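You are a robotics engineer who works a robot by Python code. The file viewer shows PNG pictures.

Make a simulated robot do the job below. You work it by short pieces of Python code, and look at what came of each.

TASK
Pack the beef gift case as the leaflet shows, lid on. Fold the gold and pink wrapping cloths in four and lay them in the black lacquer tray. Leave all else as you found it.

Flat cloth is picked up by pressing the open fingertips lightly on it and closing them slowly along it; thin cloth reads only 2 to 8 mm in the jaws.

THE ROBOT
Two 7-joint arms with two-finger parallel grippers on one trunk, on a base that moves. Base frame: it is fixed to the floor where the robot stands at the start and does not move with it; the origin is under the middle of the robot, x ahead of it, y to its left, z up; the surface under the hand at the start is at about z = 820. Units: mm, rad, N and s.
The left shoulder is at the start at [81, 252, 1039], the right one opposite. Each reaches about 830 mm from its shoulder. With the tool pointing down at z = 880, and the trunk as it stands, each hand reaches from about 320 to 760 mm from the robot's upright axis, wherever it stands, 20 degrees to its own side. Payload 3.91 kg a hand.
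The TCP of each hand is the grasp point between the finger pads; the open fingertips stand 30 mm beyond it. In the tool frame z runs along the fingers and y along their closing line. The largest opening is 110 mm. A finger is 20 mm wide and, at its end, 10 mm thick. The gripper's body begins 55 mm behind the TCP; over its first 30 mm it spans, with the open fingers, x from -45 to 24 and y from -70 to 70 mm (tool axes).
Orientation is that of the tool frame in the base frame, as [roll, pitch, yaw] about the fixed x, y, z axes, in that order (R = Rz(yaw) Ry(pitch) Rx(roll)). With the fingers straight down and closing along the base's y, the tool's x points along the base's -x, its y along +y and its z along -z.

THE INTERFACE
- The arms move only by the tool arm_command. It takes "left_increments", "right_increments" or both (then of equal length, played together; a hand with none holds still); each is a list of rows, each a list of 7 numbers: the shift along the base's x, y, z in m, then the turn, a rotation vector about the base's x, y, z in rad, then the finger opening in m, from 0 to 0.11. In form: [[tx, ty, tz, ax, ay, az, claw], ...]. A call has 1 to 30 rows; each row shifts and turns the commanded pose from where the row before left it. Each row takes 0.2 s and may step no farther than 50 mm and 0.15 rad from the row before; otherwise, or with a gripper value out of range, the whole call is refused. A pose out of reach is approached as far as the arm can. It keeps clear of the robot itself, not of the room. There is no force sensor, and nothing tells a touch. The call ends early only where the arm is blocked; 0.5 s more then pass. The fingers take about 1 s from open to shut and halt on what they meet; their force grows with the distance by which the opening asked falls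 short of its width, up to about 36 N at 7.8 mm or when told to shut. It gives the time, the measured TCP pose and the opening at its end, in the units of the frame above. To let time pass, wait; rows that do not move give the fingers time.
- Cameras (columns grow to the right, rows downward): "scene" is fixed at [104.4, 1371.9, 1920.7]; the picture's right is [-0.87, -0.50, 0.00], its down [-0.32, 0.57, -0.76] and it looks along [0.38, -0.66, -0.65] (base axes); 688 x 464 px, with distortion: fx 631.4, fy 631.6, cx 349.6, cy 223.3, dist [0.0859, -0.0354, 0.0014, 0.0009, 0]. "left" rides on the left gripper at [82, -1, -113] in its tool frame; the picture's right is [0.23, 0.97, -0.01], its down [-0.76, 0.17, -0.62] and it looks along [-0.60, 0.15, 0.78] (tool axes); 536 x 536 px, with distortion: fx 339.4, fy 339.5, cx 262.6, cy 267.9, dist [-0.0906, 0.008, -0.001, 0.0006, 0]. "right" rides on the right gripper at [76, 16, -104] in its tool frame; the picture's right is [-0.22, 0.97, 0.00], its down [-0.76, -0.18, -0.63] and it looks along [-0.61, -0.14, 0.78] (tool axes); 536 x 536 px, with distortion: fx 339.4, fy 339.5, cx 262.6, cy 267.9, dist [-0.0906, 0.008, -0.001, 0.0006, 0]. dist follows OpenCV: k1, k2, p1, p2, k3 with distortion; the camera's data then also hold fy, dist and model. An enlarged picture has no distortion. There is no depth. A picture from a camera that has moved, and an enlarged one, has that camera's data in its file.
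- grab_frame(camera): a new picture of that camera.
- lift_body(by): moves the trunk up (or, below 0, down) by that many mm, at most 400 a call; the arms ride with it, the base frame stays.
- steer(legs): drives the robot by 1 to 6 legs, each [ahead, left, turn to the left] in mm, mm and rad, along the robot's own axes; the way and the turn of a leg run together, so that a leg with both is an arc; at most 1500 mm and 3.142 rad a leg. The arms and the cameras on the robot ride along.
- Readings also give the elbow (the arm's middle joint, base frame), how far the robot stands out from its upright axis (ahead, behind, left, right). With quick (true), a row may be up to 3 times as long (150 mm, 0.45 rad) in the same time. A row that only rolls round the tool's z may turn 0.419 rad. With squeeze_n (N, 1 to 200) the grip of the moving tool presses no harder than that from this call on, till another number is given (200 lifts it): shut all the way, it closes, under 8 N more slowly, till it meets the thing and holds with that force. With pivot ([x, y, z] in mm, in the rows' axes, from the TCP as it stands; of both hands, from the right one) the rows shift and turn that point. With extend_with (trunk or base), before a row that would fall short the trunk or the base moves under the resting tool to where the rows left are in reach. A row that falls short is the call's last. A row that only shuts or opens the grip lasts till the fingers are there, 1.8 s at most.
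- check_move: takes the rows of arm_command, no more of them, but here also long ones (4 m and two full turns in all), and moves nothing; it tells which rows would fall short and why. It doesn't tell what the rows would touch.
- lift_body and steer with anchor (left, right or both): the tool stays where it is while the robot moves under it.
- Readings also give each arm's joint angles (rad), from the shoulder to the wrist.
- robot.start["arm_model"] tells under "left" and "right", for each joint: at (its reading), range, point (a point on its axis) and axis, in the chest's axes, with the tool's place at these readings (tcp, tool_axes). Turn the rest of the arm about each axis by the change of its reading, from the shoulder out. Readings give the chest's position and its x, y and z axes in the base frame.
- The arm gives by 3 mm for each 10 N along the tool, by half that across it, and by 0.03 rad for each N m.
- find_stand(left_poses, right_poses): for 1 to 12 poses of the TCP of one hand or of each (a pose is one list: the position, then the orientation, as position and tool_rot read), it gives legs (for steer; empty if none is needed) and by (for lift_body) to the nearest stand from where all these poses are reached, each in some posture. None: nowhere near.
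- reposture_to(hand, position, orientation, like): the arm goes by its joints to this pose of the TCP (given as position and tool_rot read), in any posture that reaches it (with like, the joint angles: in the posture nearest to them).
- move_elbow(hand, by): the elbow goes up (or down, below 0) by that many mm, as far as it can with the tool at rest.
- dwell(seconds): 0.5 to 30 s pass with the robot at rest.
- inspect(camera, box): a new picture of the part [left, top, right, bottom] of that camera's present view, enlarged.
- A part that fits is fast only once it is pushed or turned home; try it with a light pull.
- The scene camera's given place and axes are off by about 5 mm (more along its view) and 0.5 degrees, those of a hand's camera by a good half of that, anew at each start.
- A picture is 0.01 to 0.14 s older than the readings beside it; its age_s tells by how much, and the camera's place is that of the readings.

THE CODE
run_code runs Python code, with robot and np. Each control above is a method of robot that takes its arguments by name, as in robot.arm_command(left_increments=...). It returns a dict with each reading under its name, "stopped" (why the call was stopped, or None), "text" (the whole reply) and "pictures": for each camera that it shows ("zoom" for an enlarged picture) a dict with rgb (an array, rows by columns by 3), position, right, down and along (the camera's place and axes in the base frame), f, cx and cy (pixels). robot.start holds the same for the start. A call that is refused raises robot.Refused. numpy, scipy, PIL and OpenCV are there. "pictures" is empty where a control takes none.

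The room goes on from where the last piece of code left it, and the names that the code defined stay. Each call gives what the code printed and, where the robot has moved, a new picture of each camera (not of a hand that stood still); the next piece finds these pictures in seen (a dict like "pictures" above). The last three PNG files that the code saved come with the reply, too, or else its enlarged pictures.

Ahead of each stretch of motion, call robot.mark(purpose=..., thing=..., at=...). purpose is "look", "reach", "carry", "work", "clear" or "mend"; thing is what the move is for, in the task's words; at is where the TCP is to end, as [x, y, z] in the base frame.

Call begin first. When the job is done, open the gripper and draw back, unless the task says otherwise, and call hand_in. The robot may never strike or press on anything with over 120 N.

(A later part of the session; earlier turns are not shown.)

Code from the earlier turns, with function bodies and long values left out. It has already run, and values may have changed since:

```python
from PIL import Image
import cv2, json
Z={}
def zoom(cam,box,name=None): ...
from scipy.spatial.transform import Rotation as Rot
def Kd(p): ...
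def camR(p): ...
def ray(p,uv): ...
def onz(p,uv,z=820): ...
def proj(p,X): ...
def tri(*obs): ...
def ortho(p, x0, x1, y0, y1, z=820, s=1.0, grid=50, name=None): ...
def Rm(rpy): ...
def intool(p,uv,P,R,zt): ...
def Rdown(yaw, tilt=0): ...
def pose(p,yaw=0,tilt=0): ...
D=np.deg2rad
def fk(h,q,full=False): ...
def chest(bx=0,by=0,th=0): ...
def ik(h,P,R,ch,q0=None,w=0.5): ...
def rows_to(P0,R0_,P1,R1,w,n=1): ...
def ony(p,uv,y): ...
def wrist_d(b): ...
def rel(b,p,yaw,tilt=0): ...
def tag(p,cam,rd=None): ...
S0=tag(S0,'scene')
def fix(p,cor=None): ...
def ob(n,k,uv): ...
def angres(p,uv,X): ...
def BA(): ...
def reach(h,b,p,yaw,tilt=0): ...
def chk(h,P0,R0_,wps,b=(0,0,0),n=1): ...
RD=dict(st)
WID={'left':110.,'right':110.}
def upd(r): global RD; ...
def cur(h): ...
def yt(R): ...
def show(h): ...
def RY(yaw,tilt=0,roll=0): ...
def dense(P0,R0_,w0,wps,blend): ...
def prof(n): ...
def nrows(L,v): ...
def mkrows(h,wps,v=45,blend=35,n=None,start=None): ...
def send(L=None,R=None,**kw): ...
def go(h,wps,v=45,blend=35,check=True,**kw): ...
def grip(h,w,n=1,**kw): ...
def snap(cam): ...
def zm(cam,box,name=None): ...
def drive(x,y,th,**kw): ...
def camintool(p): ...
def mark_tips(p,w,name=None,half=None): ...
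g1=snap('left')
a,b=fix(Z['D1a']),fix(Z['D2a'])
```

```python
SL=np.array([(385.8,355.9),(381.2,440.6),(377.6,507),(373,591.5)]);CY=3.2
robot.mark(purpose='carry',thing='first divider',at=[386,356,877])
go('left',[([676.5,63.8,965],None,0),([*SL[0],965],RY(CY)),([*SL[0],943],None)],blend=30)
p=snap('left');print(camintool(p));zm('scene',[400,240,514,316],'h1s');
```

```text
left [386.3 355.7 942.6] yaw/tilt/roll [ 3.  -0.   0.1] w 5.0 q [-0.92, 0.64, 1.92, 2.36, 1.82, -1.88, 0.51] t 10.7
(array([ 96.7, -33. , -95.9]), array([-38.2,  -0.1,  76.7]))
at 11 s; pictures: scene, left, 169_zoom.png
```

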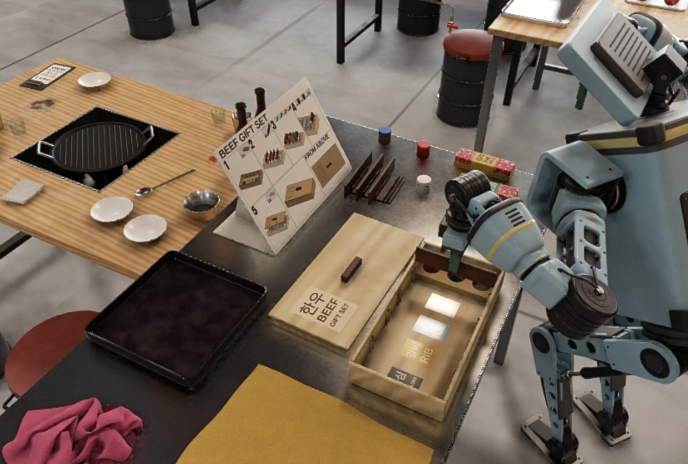

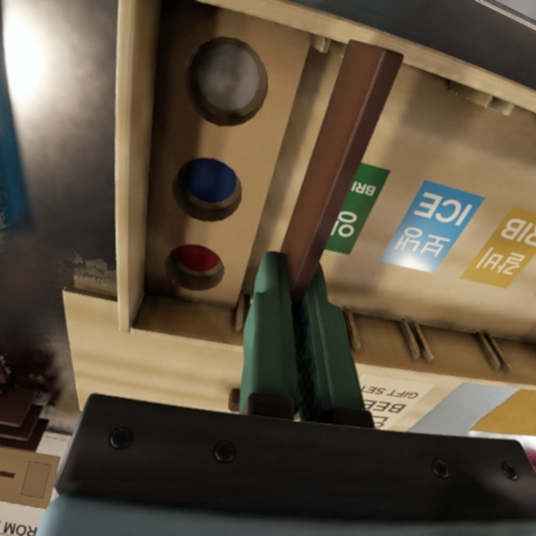

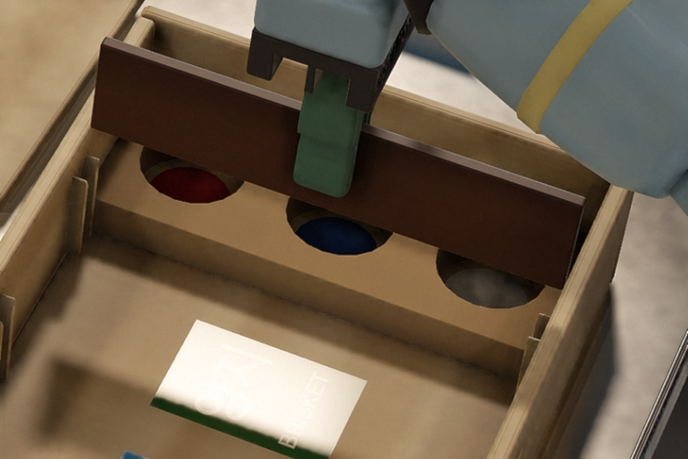

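```python
print(RD['left_elbow'],RD['chest position'])
zm('left',[295,10,415,130],'h1a');zm('left',[210,240,450,400],'h1b')
Hh=p
ortho(fix(p),260,520,250,560,880,3,50,'o2.png');
Image.fromarray(Z['h1a']['rgb']).save('o.png');Image.fromarray(mark_tips(Z['h1b'],5)).save('o3.png')
```

```text
[112.9, 458.1, 1033.9] [54.5, -66.8, 1050.0]
at 11 s; pictures: o2.png, o.png, o3.png
```

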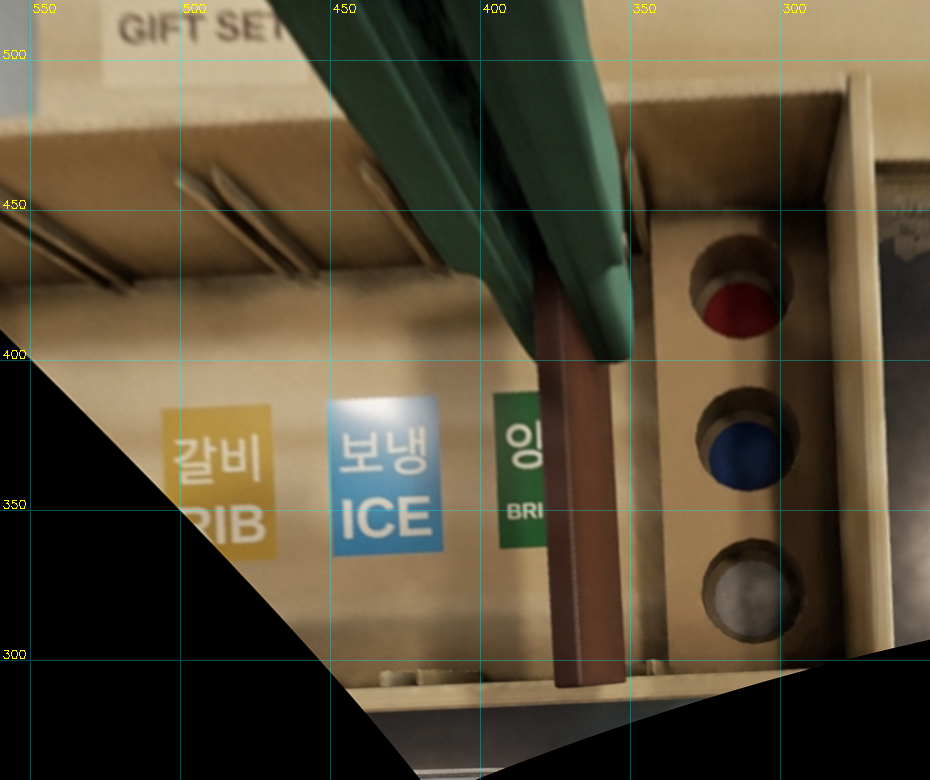

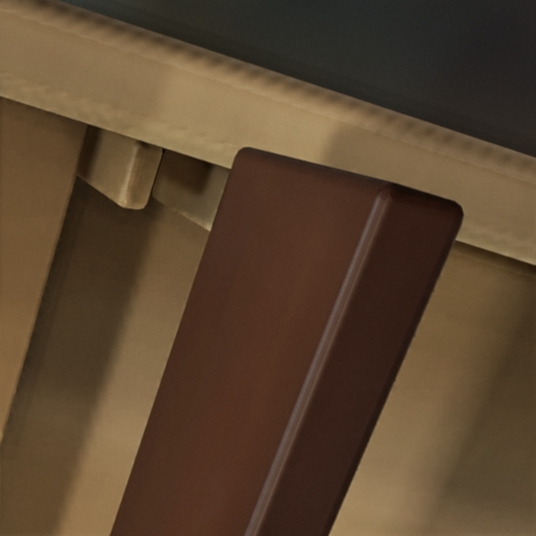

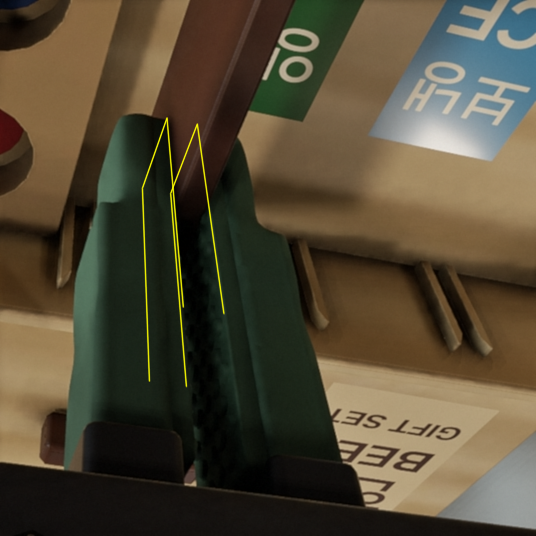

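```python
def intool_y(p,uv,y):
    o,v=ray(fix(p),uv);o=(o-p['P'])@p['R'];v=v@p['R'];return o+v*(y-o[1])/v[1]
def toT(p,X): return (np.array(X)-p['P'])@p['R']
a,b=Z['h1a'],Z['h1b']
print('div',intool_y(a,(238,147),-3),intool_y(a,(384,181),-3),intool_y(a,(465,204),3))
print('top z=5', [intool(fix(a),u,a['P'],a['R'],5) for u in ((384,181),(465,204),(243,536),(329,536))],[intool(fix(b),u,a['P'],a['R'],5) for u in ((264,0),(294,0),(183,205),(203,210))])
for z in (878,883):
    print('wall',z,[toT(a,onz(fix(a),u,z)) for u in ((0,97),(536,266),(536,152),(50,0))])
print('rib1 near',[toT(a,onz(fix(a),u,866)) for u in ((150,145),(137,208))])
print('far ribs',[toT(a,onz(fix(b),u,866)) for u in ((63,283),(321,324),(452,346),(486,350))])
print('labels',[onz(fix(b),u,826) for u in ((304,122),(371,136),(493,161))])
zm('left',[430,60,536,166],'h1c')
s=fix(zm('scene',[400,240,514,316],'h1s'))
cc=fix(Z['case_c'])
for top,bot in [((53,74),(51,196)),((643,311),(620,433))]:
    B=onz(cc,bot,820); zs=np.arange(820,920,.5); e=[np.linalg.norm(onz(cc,top,z)[:2]-B[:2]) for z in zs]; print(B,zs[np.argmin(e)],min(e))
```

```text
div [93.8 -3.  46.6] [94.3 -3.   4.1] [94.4  3.   5.7]
top z=5 [array([94.4, -2.7,  5. ]), array([94.4,  2.7,  5. ]), array([72.7, -2.8,  5. ]), array([74.1,  3.2,  5. ])] [array([51. , -1.4,  5. ]), array([52. ,  2.9,  5. ]), array([ 8.8, -1.1,  5. ]), array([8.5, 2.8, 5. ])]
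wall 878 [array([ 92.1, -22.8,  64.6]), array([91.6, 34.6, 64.7]), array([100.2,  29.5,  64.6]), array([100.1, -20.4,  64.6])]
wall 883 [array([ 92.2, -23.1,  59.6]), array([91.7, 32.4, 59.7]), array([100. ,  27.5,  59.6]), array([ 99.9, -20.8,  59.6])]
rib1 near [array([91.8, -5.5, 76.6]), array([86.2, -4.9, 76.6])]
far ribs [array([-98.1,  -7.2,  76.6]), array([-97.7,  88.6,  76.7]), array([-98.1, 141.6,  76.8]), array([-97.3, 155.3,  76.8])]
labels [array([422., 424., 826.]), array([420.8, 449.9, 826. ]), array([418.3, 498.8, 826. ])]
[469.4 689.  820. ] 887.5 0.5184283441181008
[264.9 674.9 820. ] 888.5 0.6334153547445392
at 11 s; pictures: 173_zoom.png, 174_zoom.png
```

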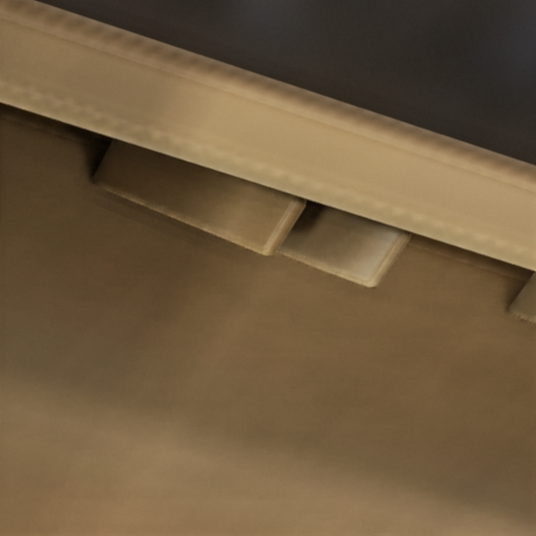

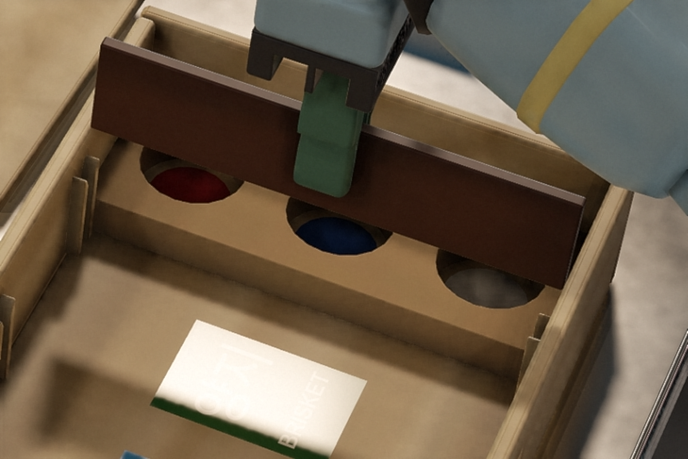

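```python
print('slot2 near',[toT(a,onz(fix(Z['h1c']),u,866)) for u in ((300,202),(270,252),(407,236),(372,286))])
s=fix(Z['h1s'])
def orth_uv(p,O,yaw,u0,u1,v0,v1,z,s=8):
    # rows: u (along yaw) descending; cols: v descending
    c,sn=np.cos(D(yaw)),np.sin(D(yaw));q=dict(p);Rz=np.array([[c,sn,0],[-sn,c,0],[0,0,1]])
    q['position']=Rz@(np.array(p['position'])-[O[0],O[1],0])
    for k in ('right','down','along'): q[k]=Rz@np.array(p[k])
    return ortho(q,u0,u1,v0,v1,z,s,grid=0)
def ruler(im,u1,s,step=2):
    im=im.copy();H=im.shape[0]
    for u in range(int(np.ceil(u1-H/s)),int(u1)+1):
        if u%step==0:
            r=int(round((u1-u)*s));cv2.line(im,(0,r),(8,r),(0,255,255),1)
            if u%(2*step)==0: cv2.putText(im,str(u),(10,r+4),0,.38,(255,255,0),1)
    return im
O=(385.8,355.9)
ims=[]
for z,v0,v1 in ((938,-12,16),(896,-12,16),(878,-50,-22),(878,35,63)):
    A=ruler(orth_uv(s,O,3.2,80,112,v0,v1,z,10),112,10);B=ruler(orth_uv(s,O,3.2,-112,-80,v0,v1,z,10),-80,10)
    ims.append(np.vstack([A,np.zeros((6,A.shape[1],3),'uint8'),B]))
im=np.hstack(ims);Image.fromarray(np.clip(im*1.35,0,255).astype('uint8')).save('o.png')
```

```text
slot2 near [array([90.6, 78.8, 76.7]), array([85.6, 78.9, 76.7]), array([90.5, 92.5, 76.7]), array([85.2, 92.3, 76.7])]
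at 11 s; pictures: o.png
```

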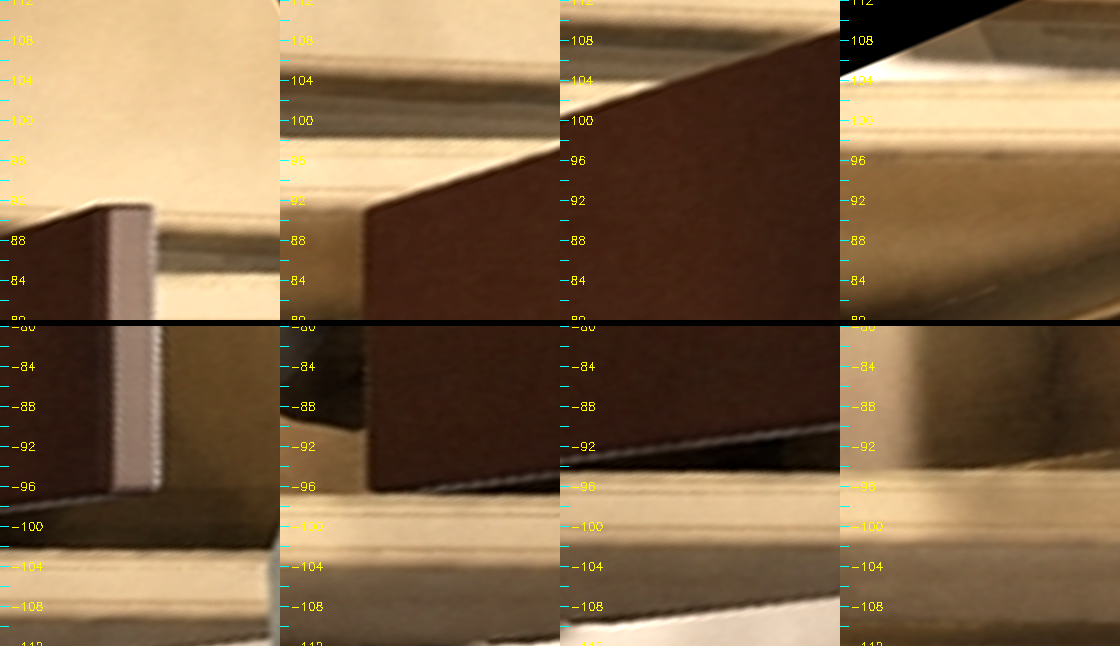

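```python
go('left',[([389.7,355.9,936],RY(2.65)),([389.7,355.9,904],None)],v=12,blend=3)
zm('scene',[400,240,514,316],'h1s2');
```

```text
left [389.4 355.3 904.5] yaw/tilt/roll [ 2.5  0.1 -0.1] w 5.0 q [-0.89, 0.62, 1.77, 2.39, 1.7, -1.8, 0.48] t 12.0
at 12 s; pictures: scene, left, 177_zoom.png
```

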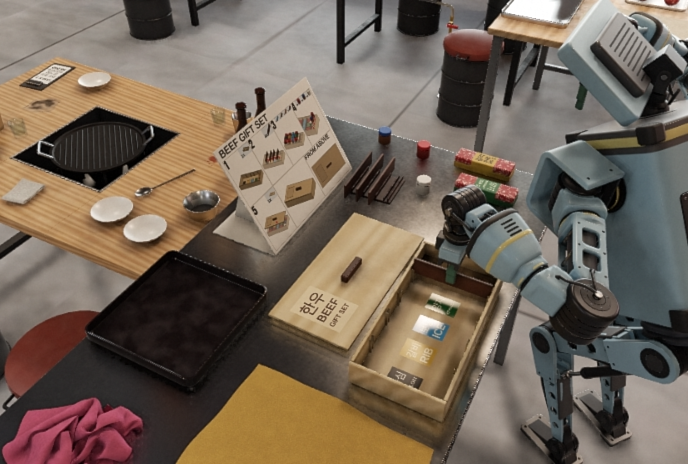

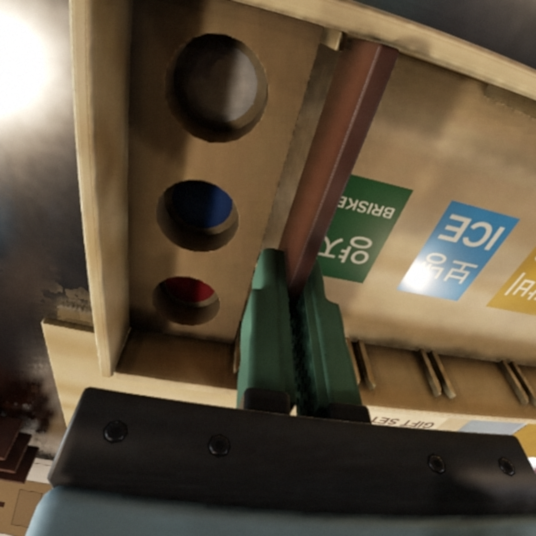

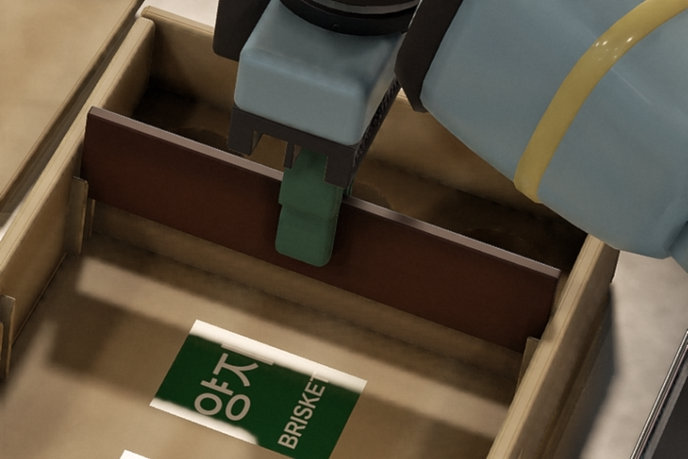

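```python
robot.mark(purpose='work',thing='first divider',at=[390,356,874])
go('left',[([389.7,355.9,873.5],RY(2.65))],v=9)
zm('scene',[400,240,514,316],'h1s3');
```

```text
left [390.1 355.3 876.4] yaw/tilt/roll [ 2.5  0.2 -0.3] w 5.0 q [-0.87, 0.6, 1.66, 2.4, 1.62, -1.74, 0.47] t 13.4
at 13 s; pictures: scene, left, 181_zoom.png
```

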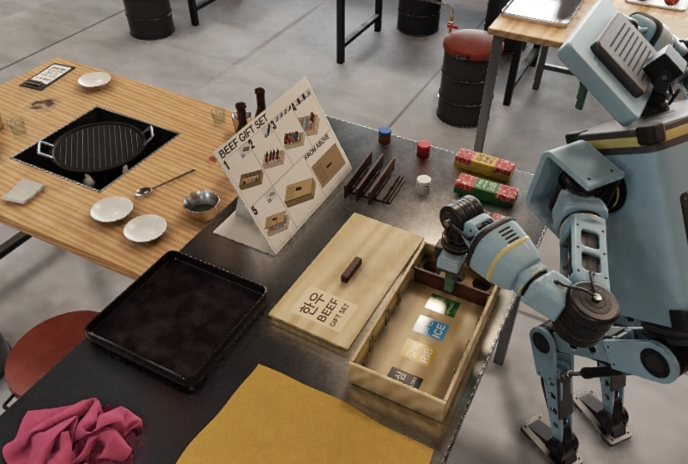

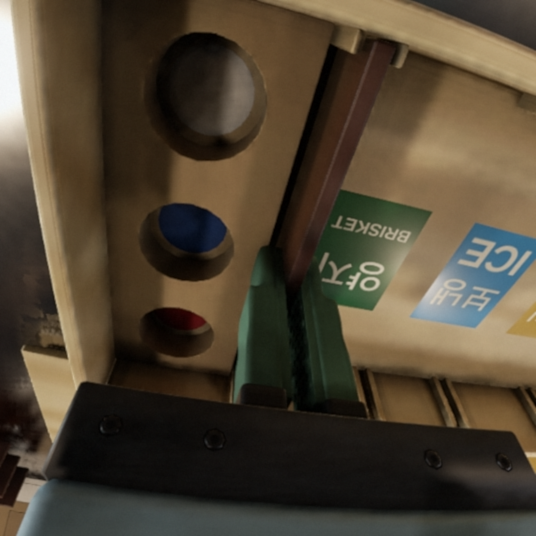

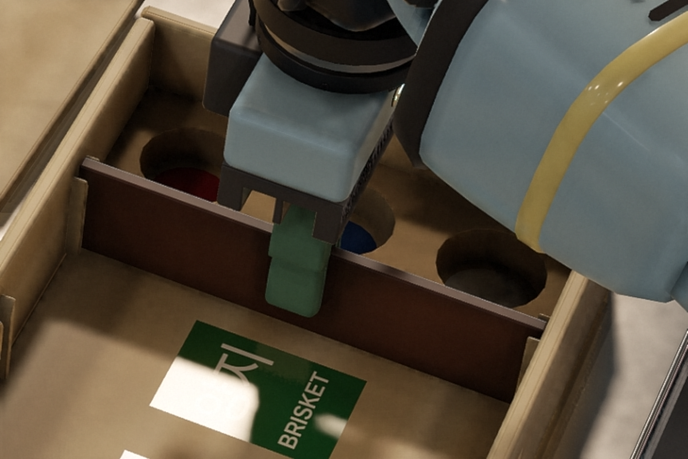

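```python
s=fix(zm('scene',[405,258,475,305],'h1s4'))
def toC(X,O=(385.8,355.9),yaw=3.2):
    c,sn=np.cos(D(yaw)),np.sin(D(yaw));d=np.array(X)[:2]-O;return np.array([c*d[0]+sn*d[1],-sn*d[0]+c*d[1],X[2]])
s3=fix(Z['h1s3'])
print([toC(onz(s3,u,826)) for u in ((83,250),(290,324),(508,402))],[toC(onz(s3,u,870)) for u in ((82,166),(541,329))],toC(onz(s3,(75,254),826)))
a=zm('left',[310,10,430,130],'h1d')
```

```text
[array([ 89. ,   4.6, 826. ]), array([  1.8,   4.4, 826. ]), array([-86.6,   4.3, 826. ])] [array([ 93.8,   3.6, 870. ]), array([-92.4,   4.5, 870. ])] [ 91.    8.1 826. ]
at 13 s; pictures: 183_zoom.png, 184_zoom.png
```

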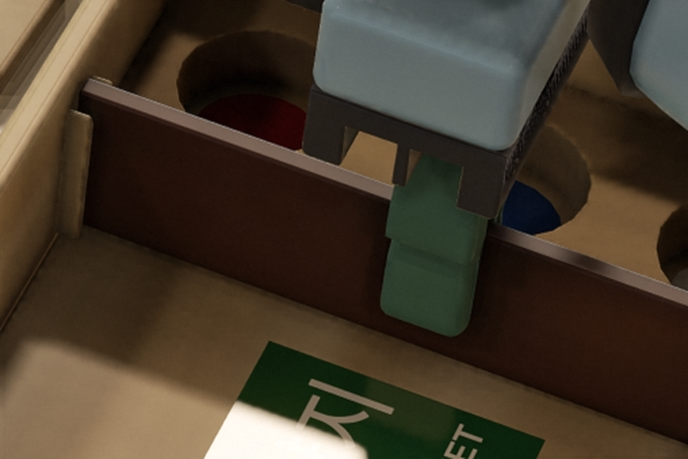

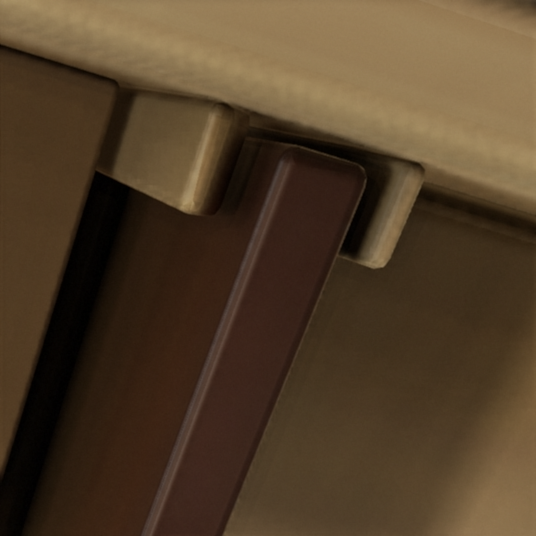

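```python
r=send(L=[[0,0,0,0,0,0,0.0]],squeeze_n=4);show('left')
P,R=cur('left')
go('left',[(P+[0,0,4.5],None)],v=3)
zm('scene',[405,258,475,305],'h1s5');zm('left',[310,10,430,130],'h1e');
```

```text
left [390.1 355.5 876.5] yaw/tilt/roll [ 2.8  0.1 -0. ] w 5.6 q [-0.87, 0.6, 1.66, 2.4, 1.62, -1.74, 0.48] t 13.9
left [390.  355.7 876.9] yaw/tilt/roll [ 2.9 -0.  -0.1] w 5.9 q [-0.87, 0.6, 1.66, 2.4, 1.62, -1.74, 0.48] t 14.6
at 15 s; pictures: scene, 188_zoom.png, 189_zoom.png
```

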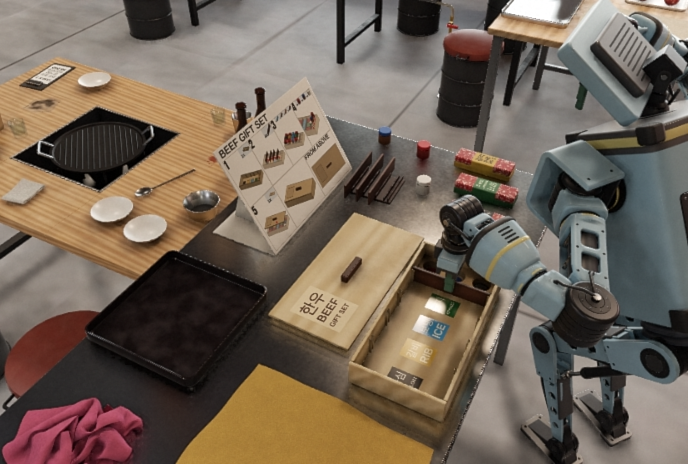

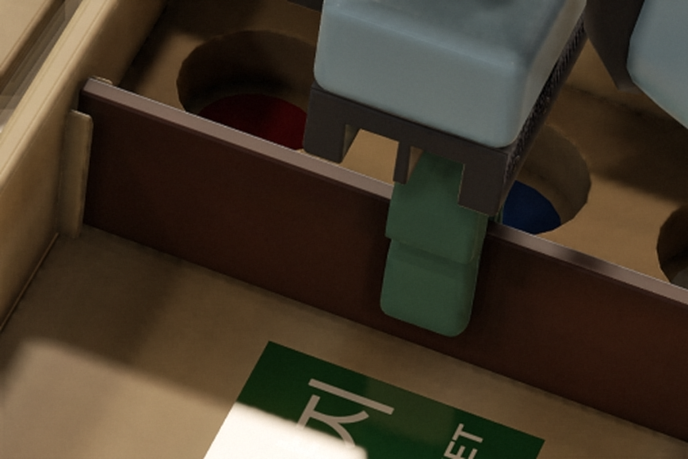

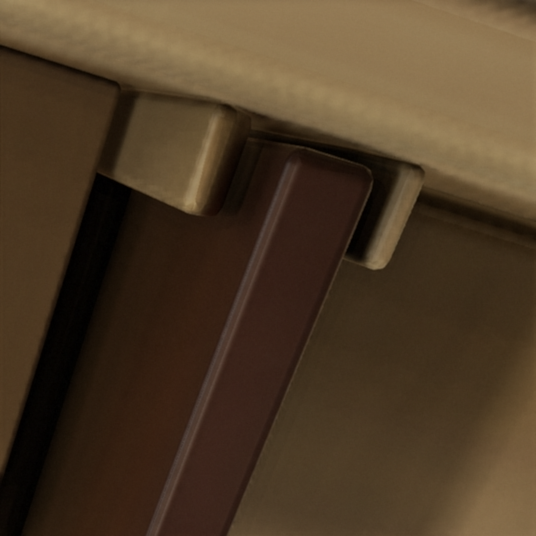

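```python
r=send(L=[[0,0,0.002,0,0,0,0.0]]*2);show('left')
zm('scene',[405,258,475,305],'h1s6');zm('left',[310,10,430,130],'h1f');
```

```text
left [389.8 356.2 882. ] yaw/tilt/roll [ 2.9 -0.2 -0.1] w 5.9 q [-0.88, 0.61, 1.68, 2.4, 1.64, -1.75, 0.48] t 15.3
at 15 s; pictures: scene, left, 192_zoom.png, 193_zoom.png
```

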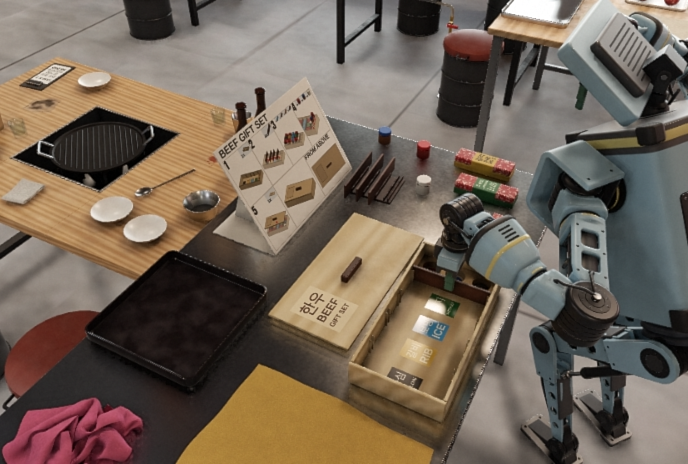

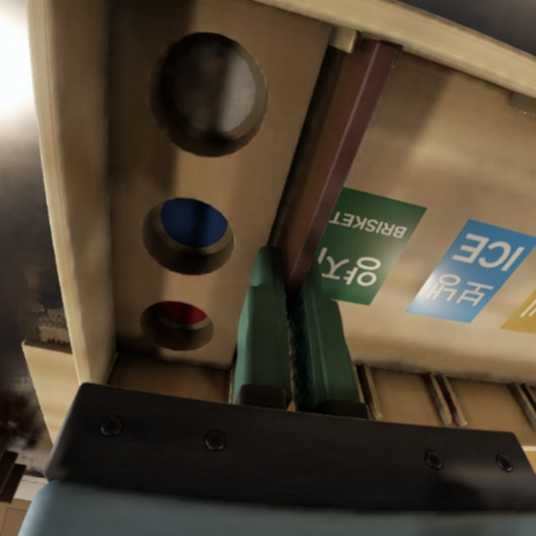

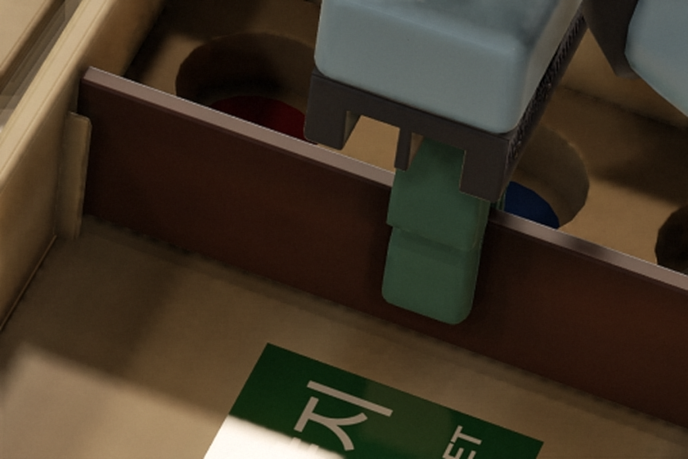

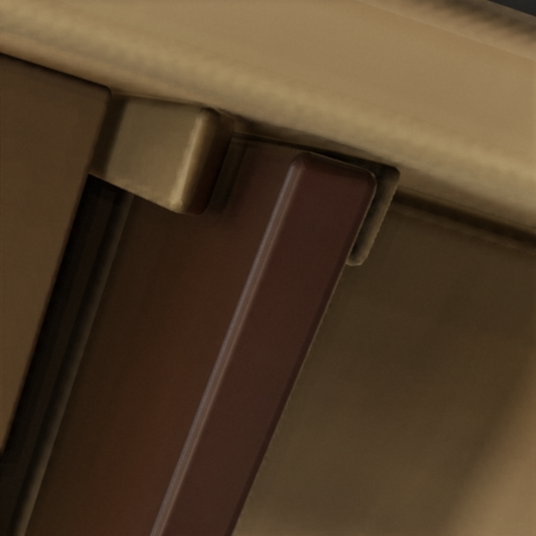

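```python
for k,ribs,dv in (('h1d',[(198,212),(376,266),(222,112),(414,168)],[(283,147),(366,168)]),('h1f',[(192,212),(355,264),(207,113),(390,172)],[(296,155),(376,177)])):
    a=Z[k];print(k,[toT(a,onz(fix(a),u,866)) for u in ribs],[intool(fix(a),u,a['P'],a['R'],5) for u in dv])
a=Z['h1d'];print('block edge',[toT(a,onz(fix(a),(120,85),z)) for z in (844,847)])
print(tri((fix(Z['h1d']),(120,85)),(fix(Z['h1a']),(85,122))))
cb=fix(Z['case_a']);print([ (z,toC(onz(cb,(96,248),z)),toC(onz(cb,(524,398),z))) for z in (844,846,848)],toC(onz(cb,(94,281),826)),toC(onz(cb,(519,430),826)))
```

```text
h1d [array([89.5, -5.4, 10.2]), array([89.5,  7.7, 10.1]), array([94.9, -6.1, 10.1]), array([95.1,  7.4, 10.1])] [array([94. , -2.9,  5. ]), array([94.3,  2.6,  5. ])]
h1f [array([89.2, -4.5, 16.4]), array([89. ,  8.3, 16.3]), array([94.7, -5.7, 16.4]), array([94.6,  8. , 16.4])] [array([93.8, -2.1,  5. ]), array([93.9,  3.3,  5. ])]
block edge [array([95.2, -9.2, 32.2]), array([95.2, -9.7, 29.2])]
(array([295.4, 340.3, 851.7]), [0.4, 0.4])
[(844, array([ 89.5,  -6.7, 844. ]), array([-86.5,  -7.4, 844. ])), (846, array([ 88.9,  -4.8, 846. ]), array([-86.8,  -5.5, 846. ])), (848, array([ 88.3,  -2.9, 848. ]), array([-87. ,  -3.6, 848. ]))] [ 88.5  -6.4 826. ] [-87.4  -7.7 826. ]
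at 15 s; pictures: none, as the robot has not moved
```

```python
robot.mark(purpose='work',thing='first divider',at=[390,356,881])
grip('left',11,squeeze_n=200)
zm('scene',[405,258,475,305],'h1s7')
grip('left',0)
r=send(L=[[0,0,-0.0025,0,0,0,0.0]]*3);show('left')
zm('scene',[405,258,475,305],'h1s8');
```

```text
left [389.8 356.4 882. ] yaw/tilt/roll [ 2.9 -0.2 -0.1] w 10.9 q [-0.88, 0.61, 1.68, 2.4, 1.64, -1.75, 0.48] t 16.1
left [389.8 356.  882. ] yaw/tilt/roll [ 2.8 -0.2 -0.1] w 4.8 q [-0.88, 0.61, 1.68, 2.4, 1.64, -1.75, 0.48] t 16.7
left [389.8 355.9 881.8] yaw/tilt/roll [ 2.8 -0.2  0. ] w 4.8 q [-0.88, 0.61, 1.68, 2.39, 1.64, -1.75, 0.48] t 17.5
at 18 s; pictures: scene, 196_zoom.png, 199_zoom.png
```

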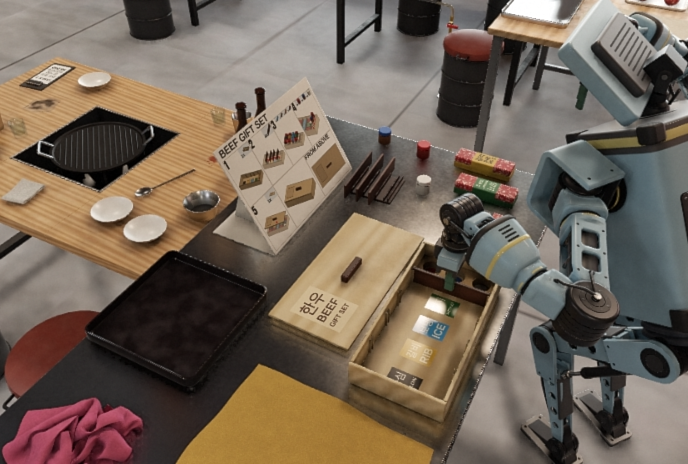

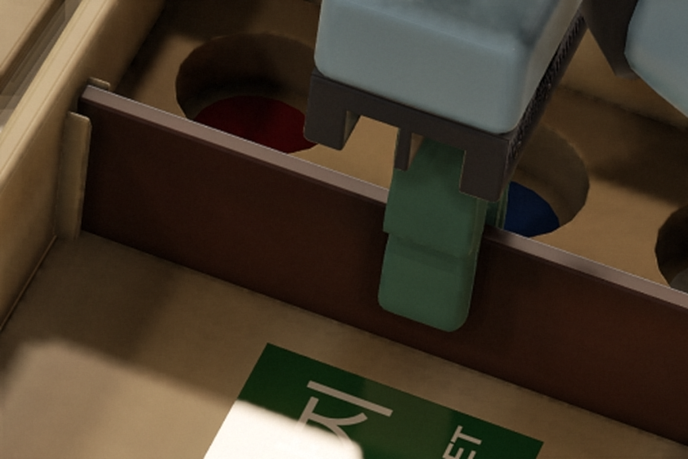

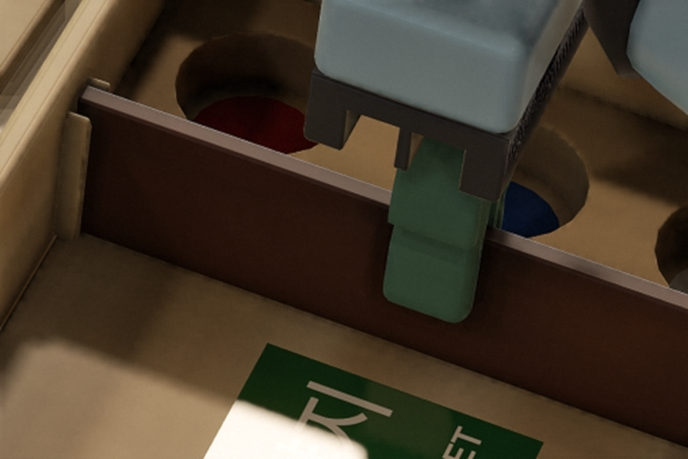

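```python
r=send(L=[[0,0,0.004,0,0,0,0.0],[0,0,0.0035,0,0,0,0.0],[0,0,0.002,0,0,0,0.0],[0,0,0.002,0,0,0,0.0]],squeeze_n=4);show('left')
zm('scene',[405,258,475,305],'h1s9');
```

```text
left [389.7 356.2 885.9] yaw/tilt/roll [ 2.6 -0.1 -0.1] w 5.9 q [-0.88, 0.61, 1.7, 2.4, 1.65, -1.76, 0.48] t 18.7
at 19 s; pictures: scene, left, 202_zoom.png
```

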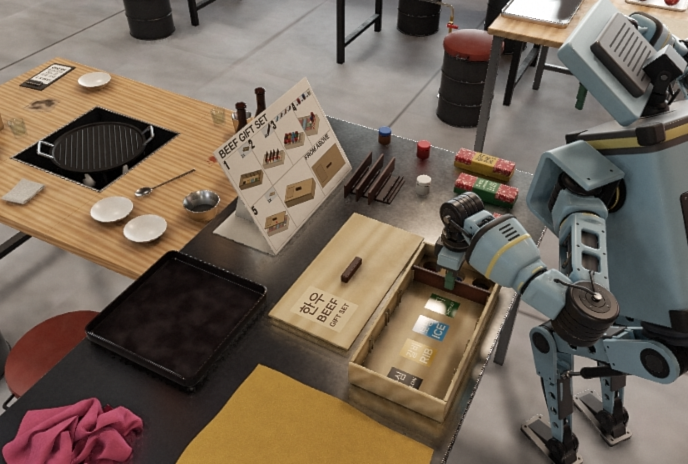

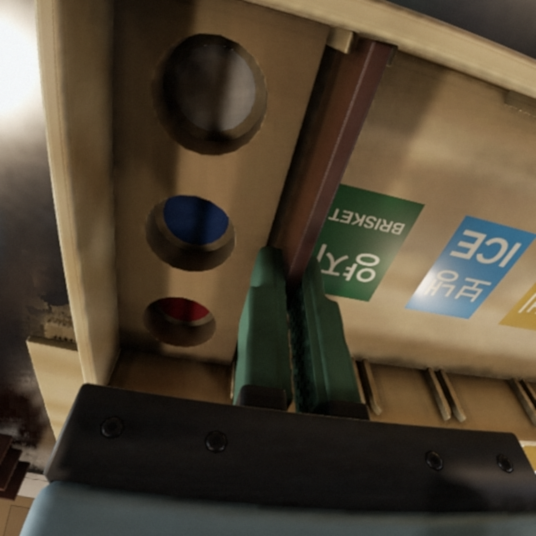

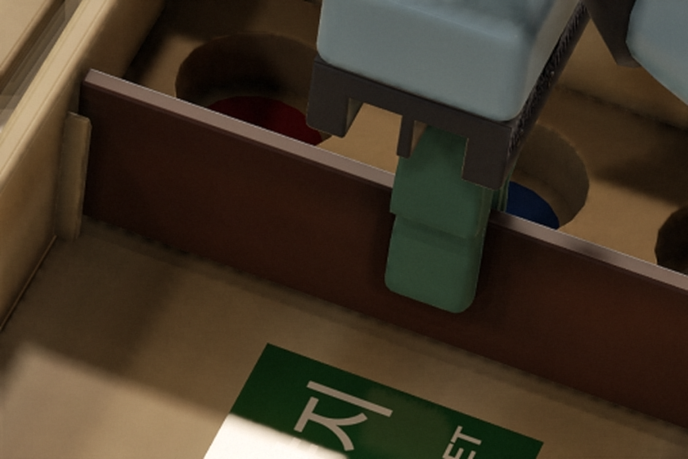

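```python
CMD={h:cur(h) for h in ('left','right')}
def resync(*hs):
    for h in hs or ('left','right'): CMD[h]=cur(h)
_mk=mkrows
def mkrows(h,wps,v=45,blend=35,n=None,start=None): return _mk(h,wps,v,blend,n,start or CMD[h])
def send(L=None,R=None,**kw):
    n=len(L or R);r=None
    for i in range(0,n,30):
        a={}
        if L: a['left_increments']=L[i:i+30]
        if R: a['right_increments']=R[i:i+30]
        r=upd(robot.arm_command(**a,**kw))
        for h,rows in (('left',L),('right',R)):
            if rows:
                P,Rr=CMD[h]
                for w in rows[i:i+30]: P=P+np.array(w[:3])*1000;Rr=Rot.from_rotvec(w[3:6]).as_matrix()@Rr
                CMD[h]=(P,Rr);WID[h]=rows[i:i+30][-1][6]*1000
        if r['stopped'] or 'short' in r['text']: print(r['text']);resync();return r
    return r
_drive=drive
def drive(*a,**k):
    r=_drive(*a,**k);resync();return r
go('left',[([389.7,355.8,877.5],None,0)],v=5,squeeze_n=200)
robot.mark(purpose='clear',thing='first divider',at=[390,356,930])
grip('left',16)
robot.mark(purpose='reach',thing='second divider',at=[713,67,881])
DV=np.array([(677.1,64.0)])+np.outer(range(4),[35.8,3.4]);print(DV)
go('left',[([389.7,355.8,950],None,20),([*DV[1],950],RY(-85),24),([*DV[1],915],None,24)],blend=30)
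p=snap('left');print(camintool(p));zm('scene',[405,258,475,305],'h1s10');
```

```text
left [389.7 355.9 879.9] yaw/tilt/roll [ 2.6 -0.2 -0.1] w 4.8 q [-0.88, 0.61, 1.67, 2.4, 1.63, -1.75, 0.47] t 19.4
left [389.9 356.1 877.9] yaw/tilt/roll [ 2.6 -0.2 -0.1] w 15.7 q [-0.88, 0.6, 1.66, 2.4, 1.63, -1.74, 0.47] t 20.0
[[677.1  64. ]
 [712.9  67.4]
 [748.7  70.8]
 [784.5  74.2]]
left [713.6  67.6 915.4] yaw/tilt/roll [-84.6  -0.    0.1] w 23.8 q [-0.76, 2.02, 1.45, 1.46, 1.66, -1.67, -0.58] t 23.6
(array([ 94. , -23.1, -99.5]), array([-38. ,   0.2,  76.7]))
at 24 s; pictures: scene, left, 210_zoom.png
```

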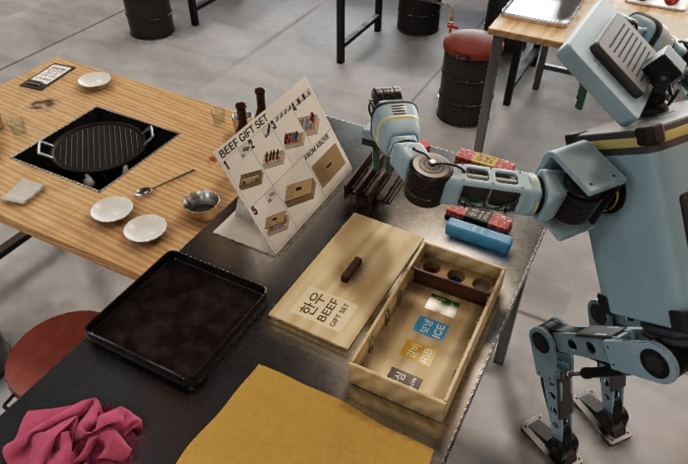

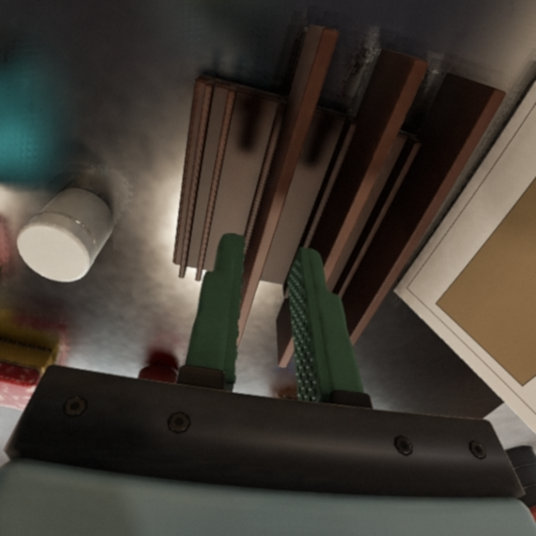

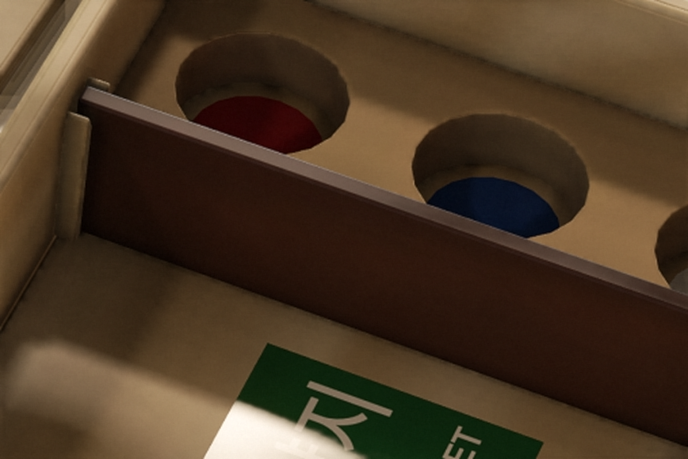

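```python
a=zm('left',[280,10,430,160],'D3a');b=zm('left',[205,220,385,400],'D3b')
for uv in ((322,29),(338,31),(414,60),(427,63),(493,89),(505,92),(243,343),(284,366)): print(uv,onz(fix(p),uv,872))
```

```text
(322, 29) [702.3 159.1 872. ]
(338, 31) [707.8 160.5 872. ]
(414, 60) [738.3 162.  872. ]
(427, 63) [743.5 163.  872. ]
(493, 89) [773.6 165.2 872. ]
(505, 92) [779.1 166.3 872. ]
(243, 343) [724.9 -10.2 872. ]
(284, 366) [758.8 -24.7 872. ]
at 24 s; pictures: 212_zoom.png, 213_zoom.png
```

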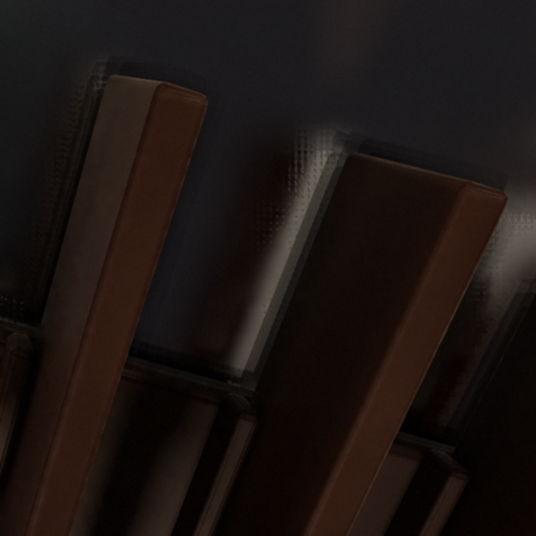

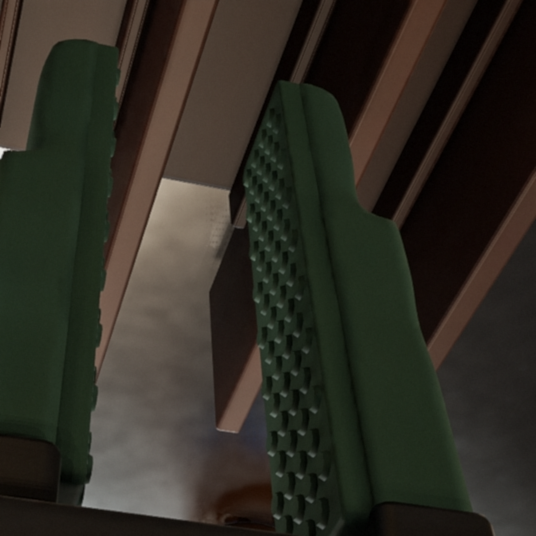

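```python
a,b=fix(Z['D3a']),fix(Z['D3b'])
n2=(onz(a,(160,82),872)+onz(a,(208,95),872))/2;m2=(onz(b,(186,0),872)+onz(b,(218,0),872))/2;e2=onz(b,(95,378),872)
n3=(onz(a,(467,183),872)+onz(a,(507,193),872))/2;f3=(onz(b,(217,429),872)+onz(b,(238,432),872))/2
print(n2,m2,e2,n3,f3,np.linalg.norm(n3-f3))
y2=np.rad2deg(np.arctan2(*((e2-[2.8,0.25,0])-n2)[[1,0]]));y3=np.rad2deg(np.arctan2(*(f3-n3)[[1,0]]));print(y2,y3)
yw=(y2+y3)/2;c2=n2[:2]+94*np.array([np.cos(D(yw)),np.sin(D(yw))]);print(c2)
assert np.linalg.norm(c2-DV[1])<4
go('left',[([*c2,882],RY(yw),22)],v=22)
grip('left',0)
robot.mark(purpose='carry',thing='second divider',at=[385,441,879])
go('left',[([*c2,965],None,0),([385.3,440.8,965],RY(2.65)),([385.3,440.8,942],None)],blend=30)
p=snap('left');print(camintool(p));zm('scene',[385,255,499,331],'h2s');
```

```text
[705.5 160.3 872. ] [712.4  81.1 872. ] [722.8 -17.3 872. ] [741.3 163.1 872. ] [757.8 -25.8 872. ] 189.66284062052654
-85.32836264624142 -85.03407029331952
[713.4  66.6]
left [713.8  67.  881.9] yaw/tilt/roll [-85.1   0.1   0.2] w 22.1 q [-0.8, 2.01, 1.42, 1.47, 1.65, -1.59, -0.58] t 24.5
left [713.9  67.  881.7] yaw/tilt/roll [-85.1   0.1   0.2] w 4.8 q [-0.8, 2.01, 1.42, 1.47, 1.65, -1.59, -0.58] t 25.1
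left [386.4 442.1 941.7] yaw/tilt/roll [ 2.7 -0.1  0.3] w 4.8 q [-0.96, 0.58, 1.88, 2.12, 1.72, -1.86, 0.18] t 28.9
(array([ 97. , -36.7, -94.9]), array([-38.1,  -0.2,  76.8]))
at 29 s; pictures: scene, left, 220_zoom.png
```

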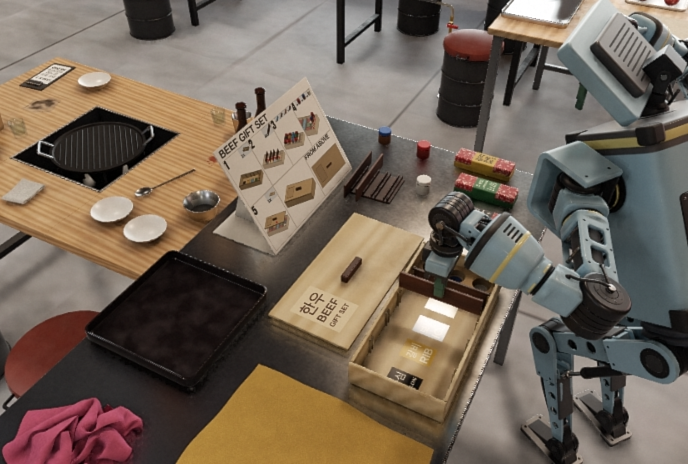

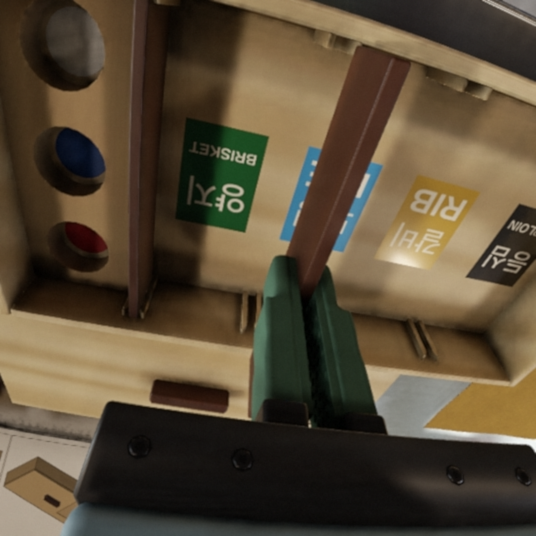

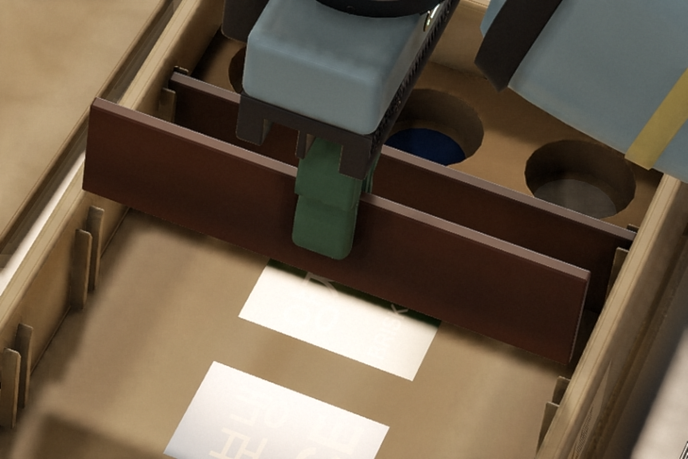

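```python
def hover_views(tagname,O,zt,sbox):
    p=snap('left');P=p['P'];R=p['R']
    uv=proj(fix(p),[P+R@np.array([92,0,40]),P+R@np.array([-97,0,76])])
    x0=int(uv[0][0]-70);a=zm('left',[x0,0,x0+140,140],tagname+'a')
    x0=int(uv[1][0]-60);y0=int(uv[1][1]-70);b=zm('left',[x0,y0,x0+200,y0+200],tagname+'b')
    s=fix(zm('scene',sbox,tagname+'s'))
    ims=[]
    for z in (zt,zt-44,878,866):
        A=ruler(orth_uv(s,O,3.2,80,112,-14,14,z,10),112,10);B=ruler(orth_uv(s,O,3.2,-112,-80,-14,14,z,10),-80,10)
        if z==878: A=ruler(orth_uv(s,O,3.2,80,112,22,50,z,10),112,10);B=ruler(orth_uv(s,O,3.2,-112,-80,22,50,z,10),-80,10)
        im=np.vstack([A,np.zeros((6,A.shape[1],3),'uint8'),B]);cv2.line(im,(140,0),(140,646),(0,255,0),1);ims.append(im)
    Image.fromarray(np.clip(np.hstack(ims)*1.35,0,255).astype('uint8')).save('o3.png')
    Image.fromarray(a['rgb']).save('o.png');Image.fromarray(b['rgb']).save('o2.png')
hover_views('h2',(381.2,441.2),940,[385,255,499,331])
```

```text
at 29 s; pictures: o3.png, o.png, o2.png
```

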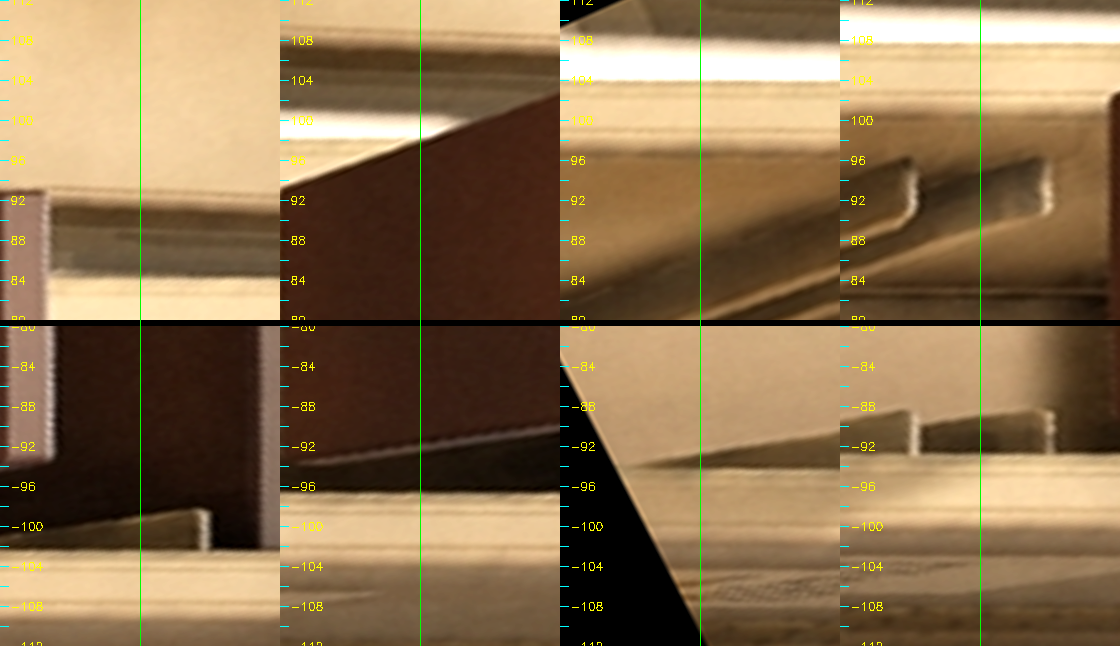

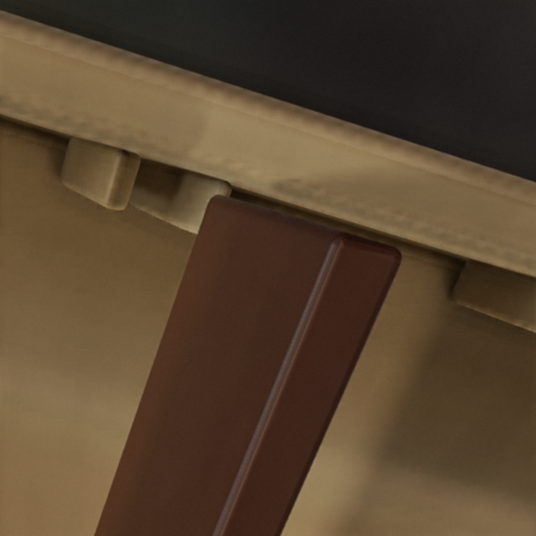

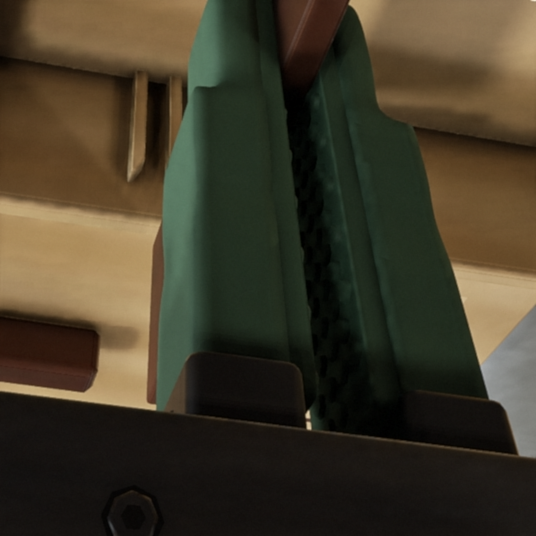

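```python
def align(tagname,botc,topc,topc2,wall,ribs,far):
    a,b=Z[tagname+'a'],Z[tagname+'b']
    print('div',intool_y(a,botc,-3),intool_y(a,topc,-3),intool_y(a,topc2,3))
    print('wall',[toT(a,onz(fix(a),u,878)) for u in wall])
    print('near ribs',[toT(a,onz(fix(a),u,866)) for u in ribs])
    print('far ribs',[toT(a,onz(fix(b),u,866)) for u in far])
align('h2',(213,194),(337,234),(403,250),[(0,114),(536,279)],[(130,152),(117,208)],[(132,178)])
s=fix(Z['h2s']);O=(381.2,441.2)
print([toC(onz(s,u,929.5),O) for u in ((90,106),(588,280))],[toC(onz(s,u,885.5),O) for u in ((83,188),(570,366))])
print(CMD['left'][0],yt(CMD['left'][1]))
```

```text
div [93.1 -3.  49.7] [93.3 -3.   8. ] [93.5  3.   9.6]
wall [array([ 94.4, -25.6,  63.8]), array([94.1, 41.6, 64.1])]
near ribs [array([94.5, -8.2, 75.9]), array([88.8, -7.7, 75.8])]
far ribs [array([-97.5,  -9.1,  75.5])]
[array([ 96.2,   4.8, 929.5]), array([-92.6,   3.1, 929.5])] [array([ 96. ,   4. , 885.5]), array([-93.4,   4.3, 885.5])]
[385.3 440.8 942. ] [ 2.6 -0.   0. ]
at 29 s; pictures: none, as the robot has not moved
```

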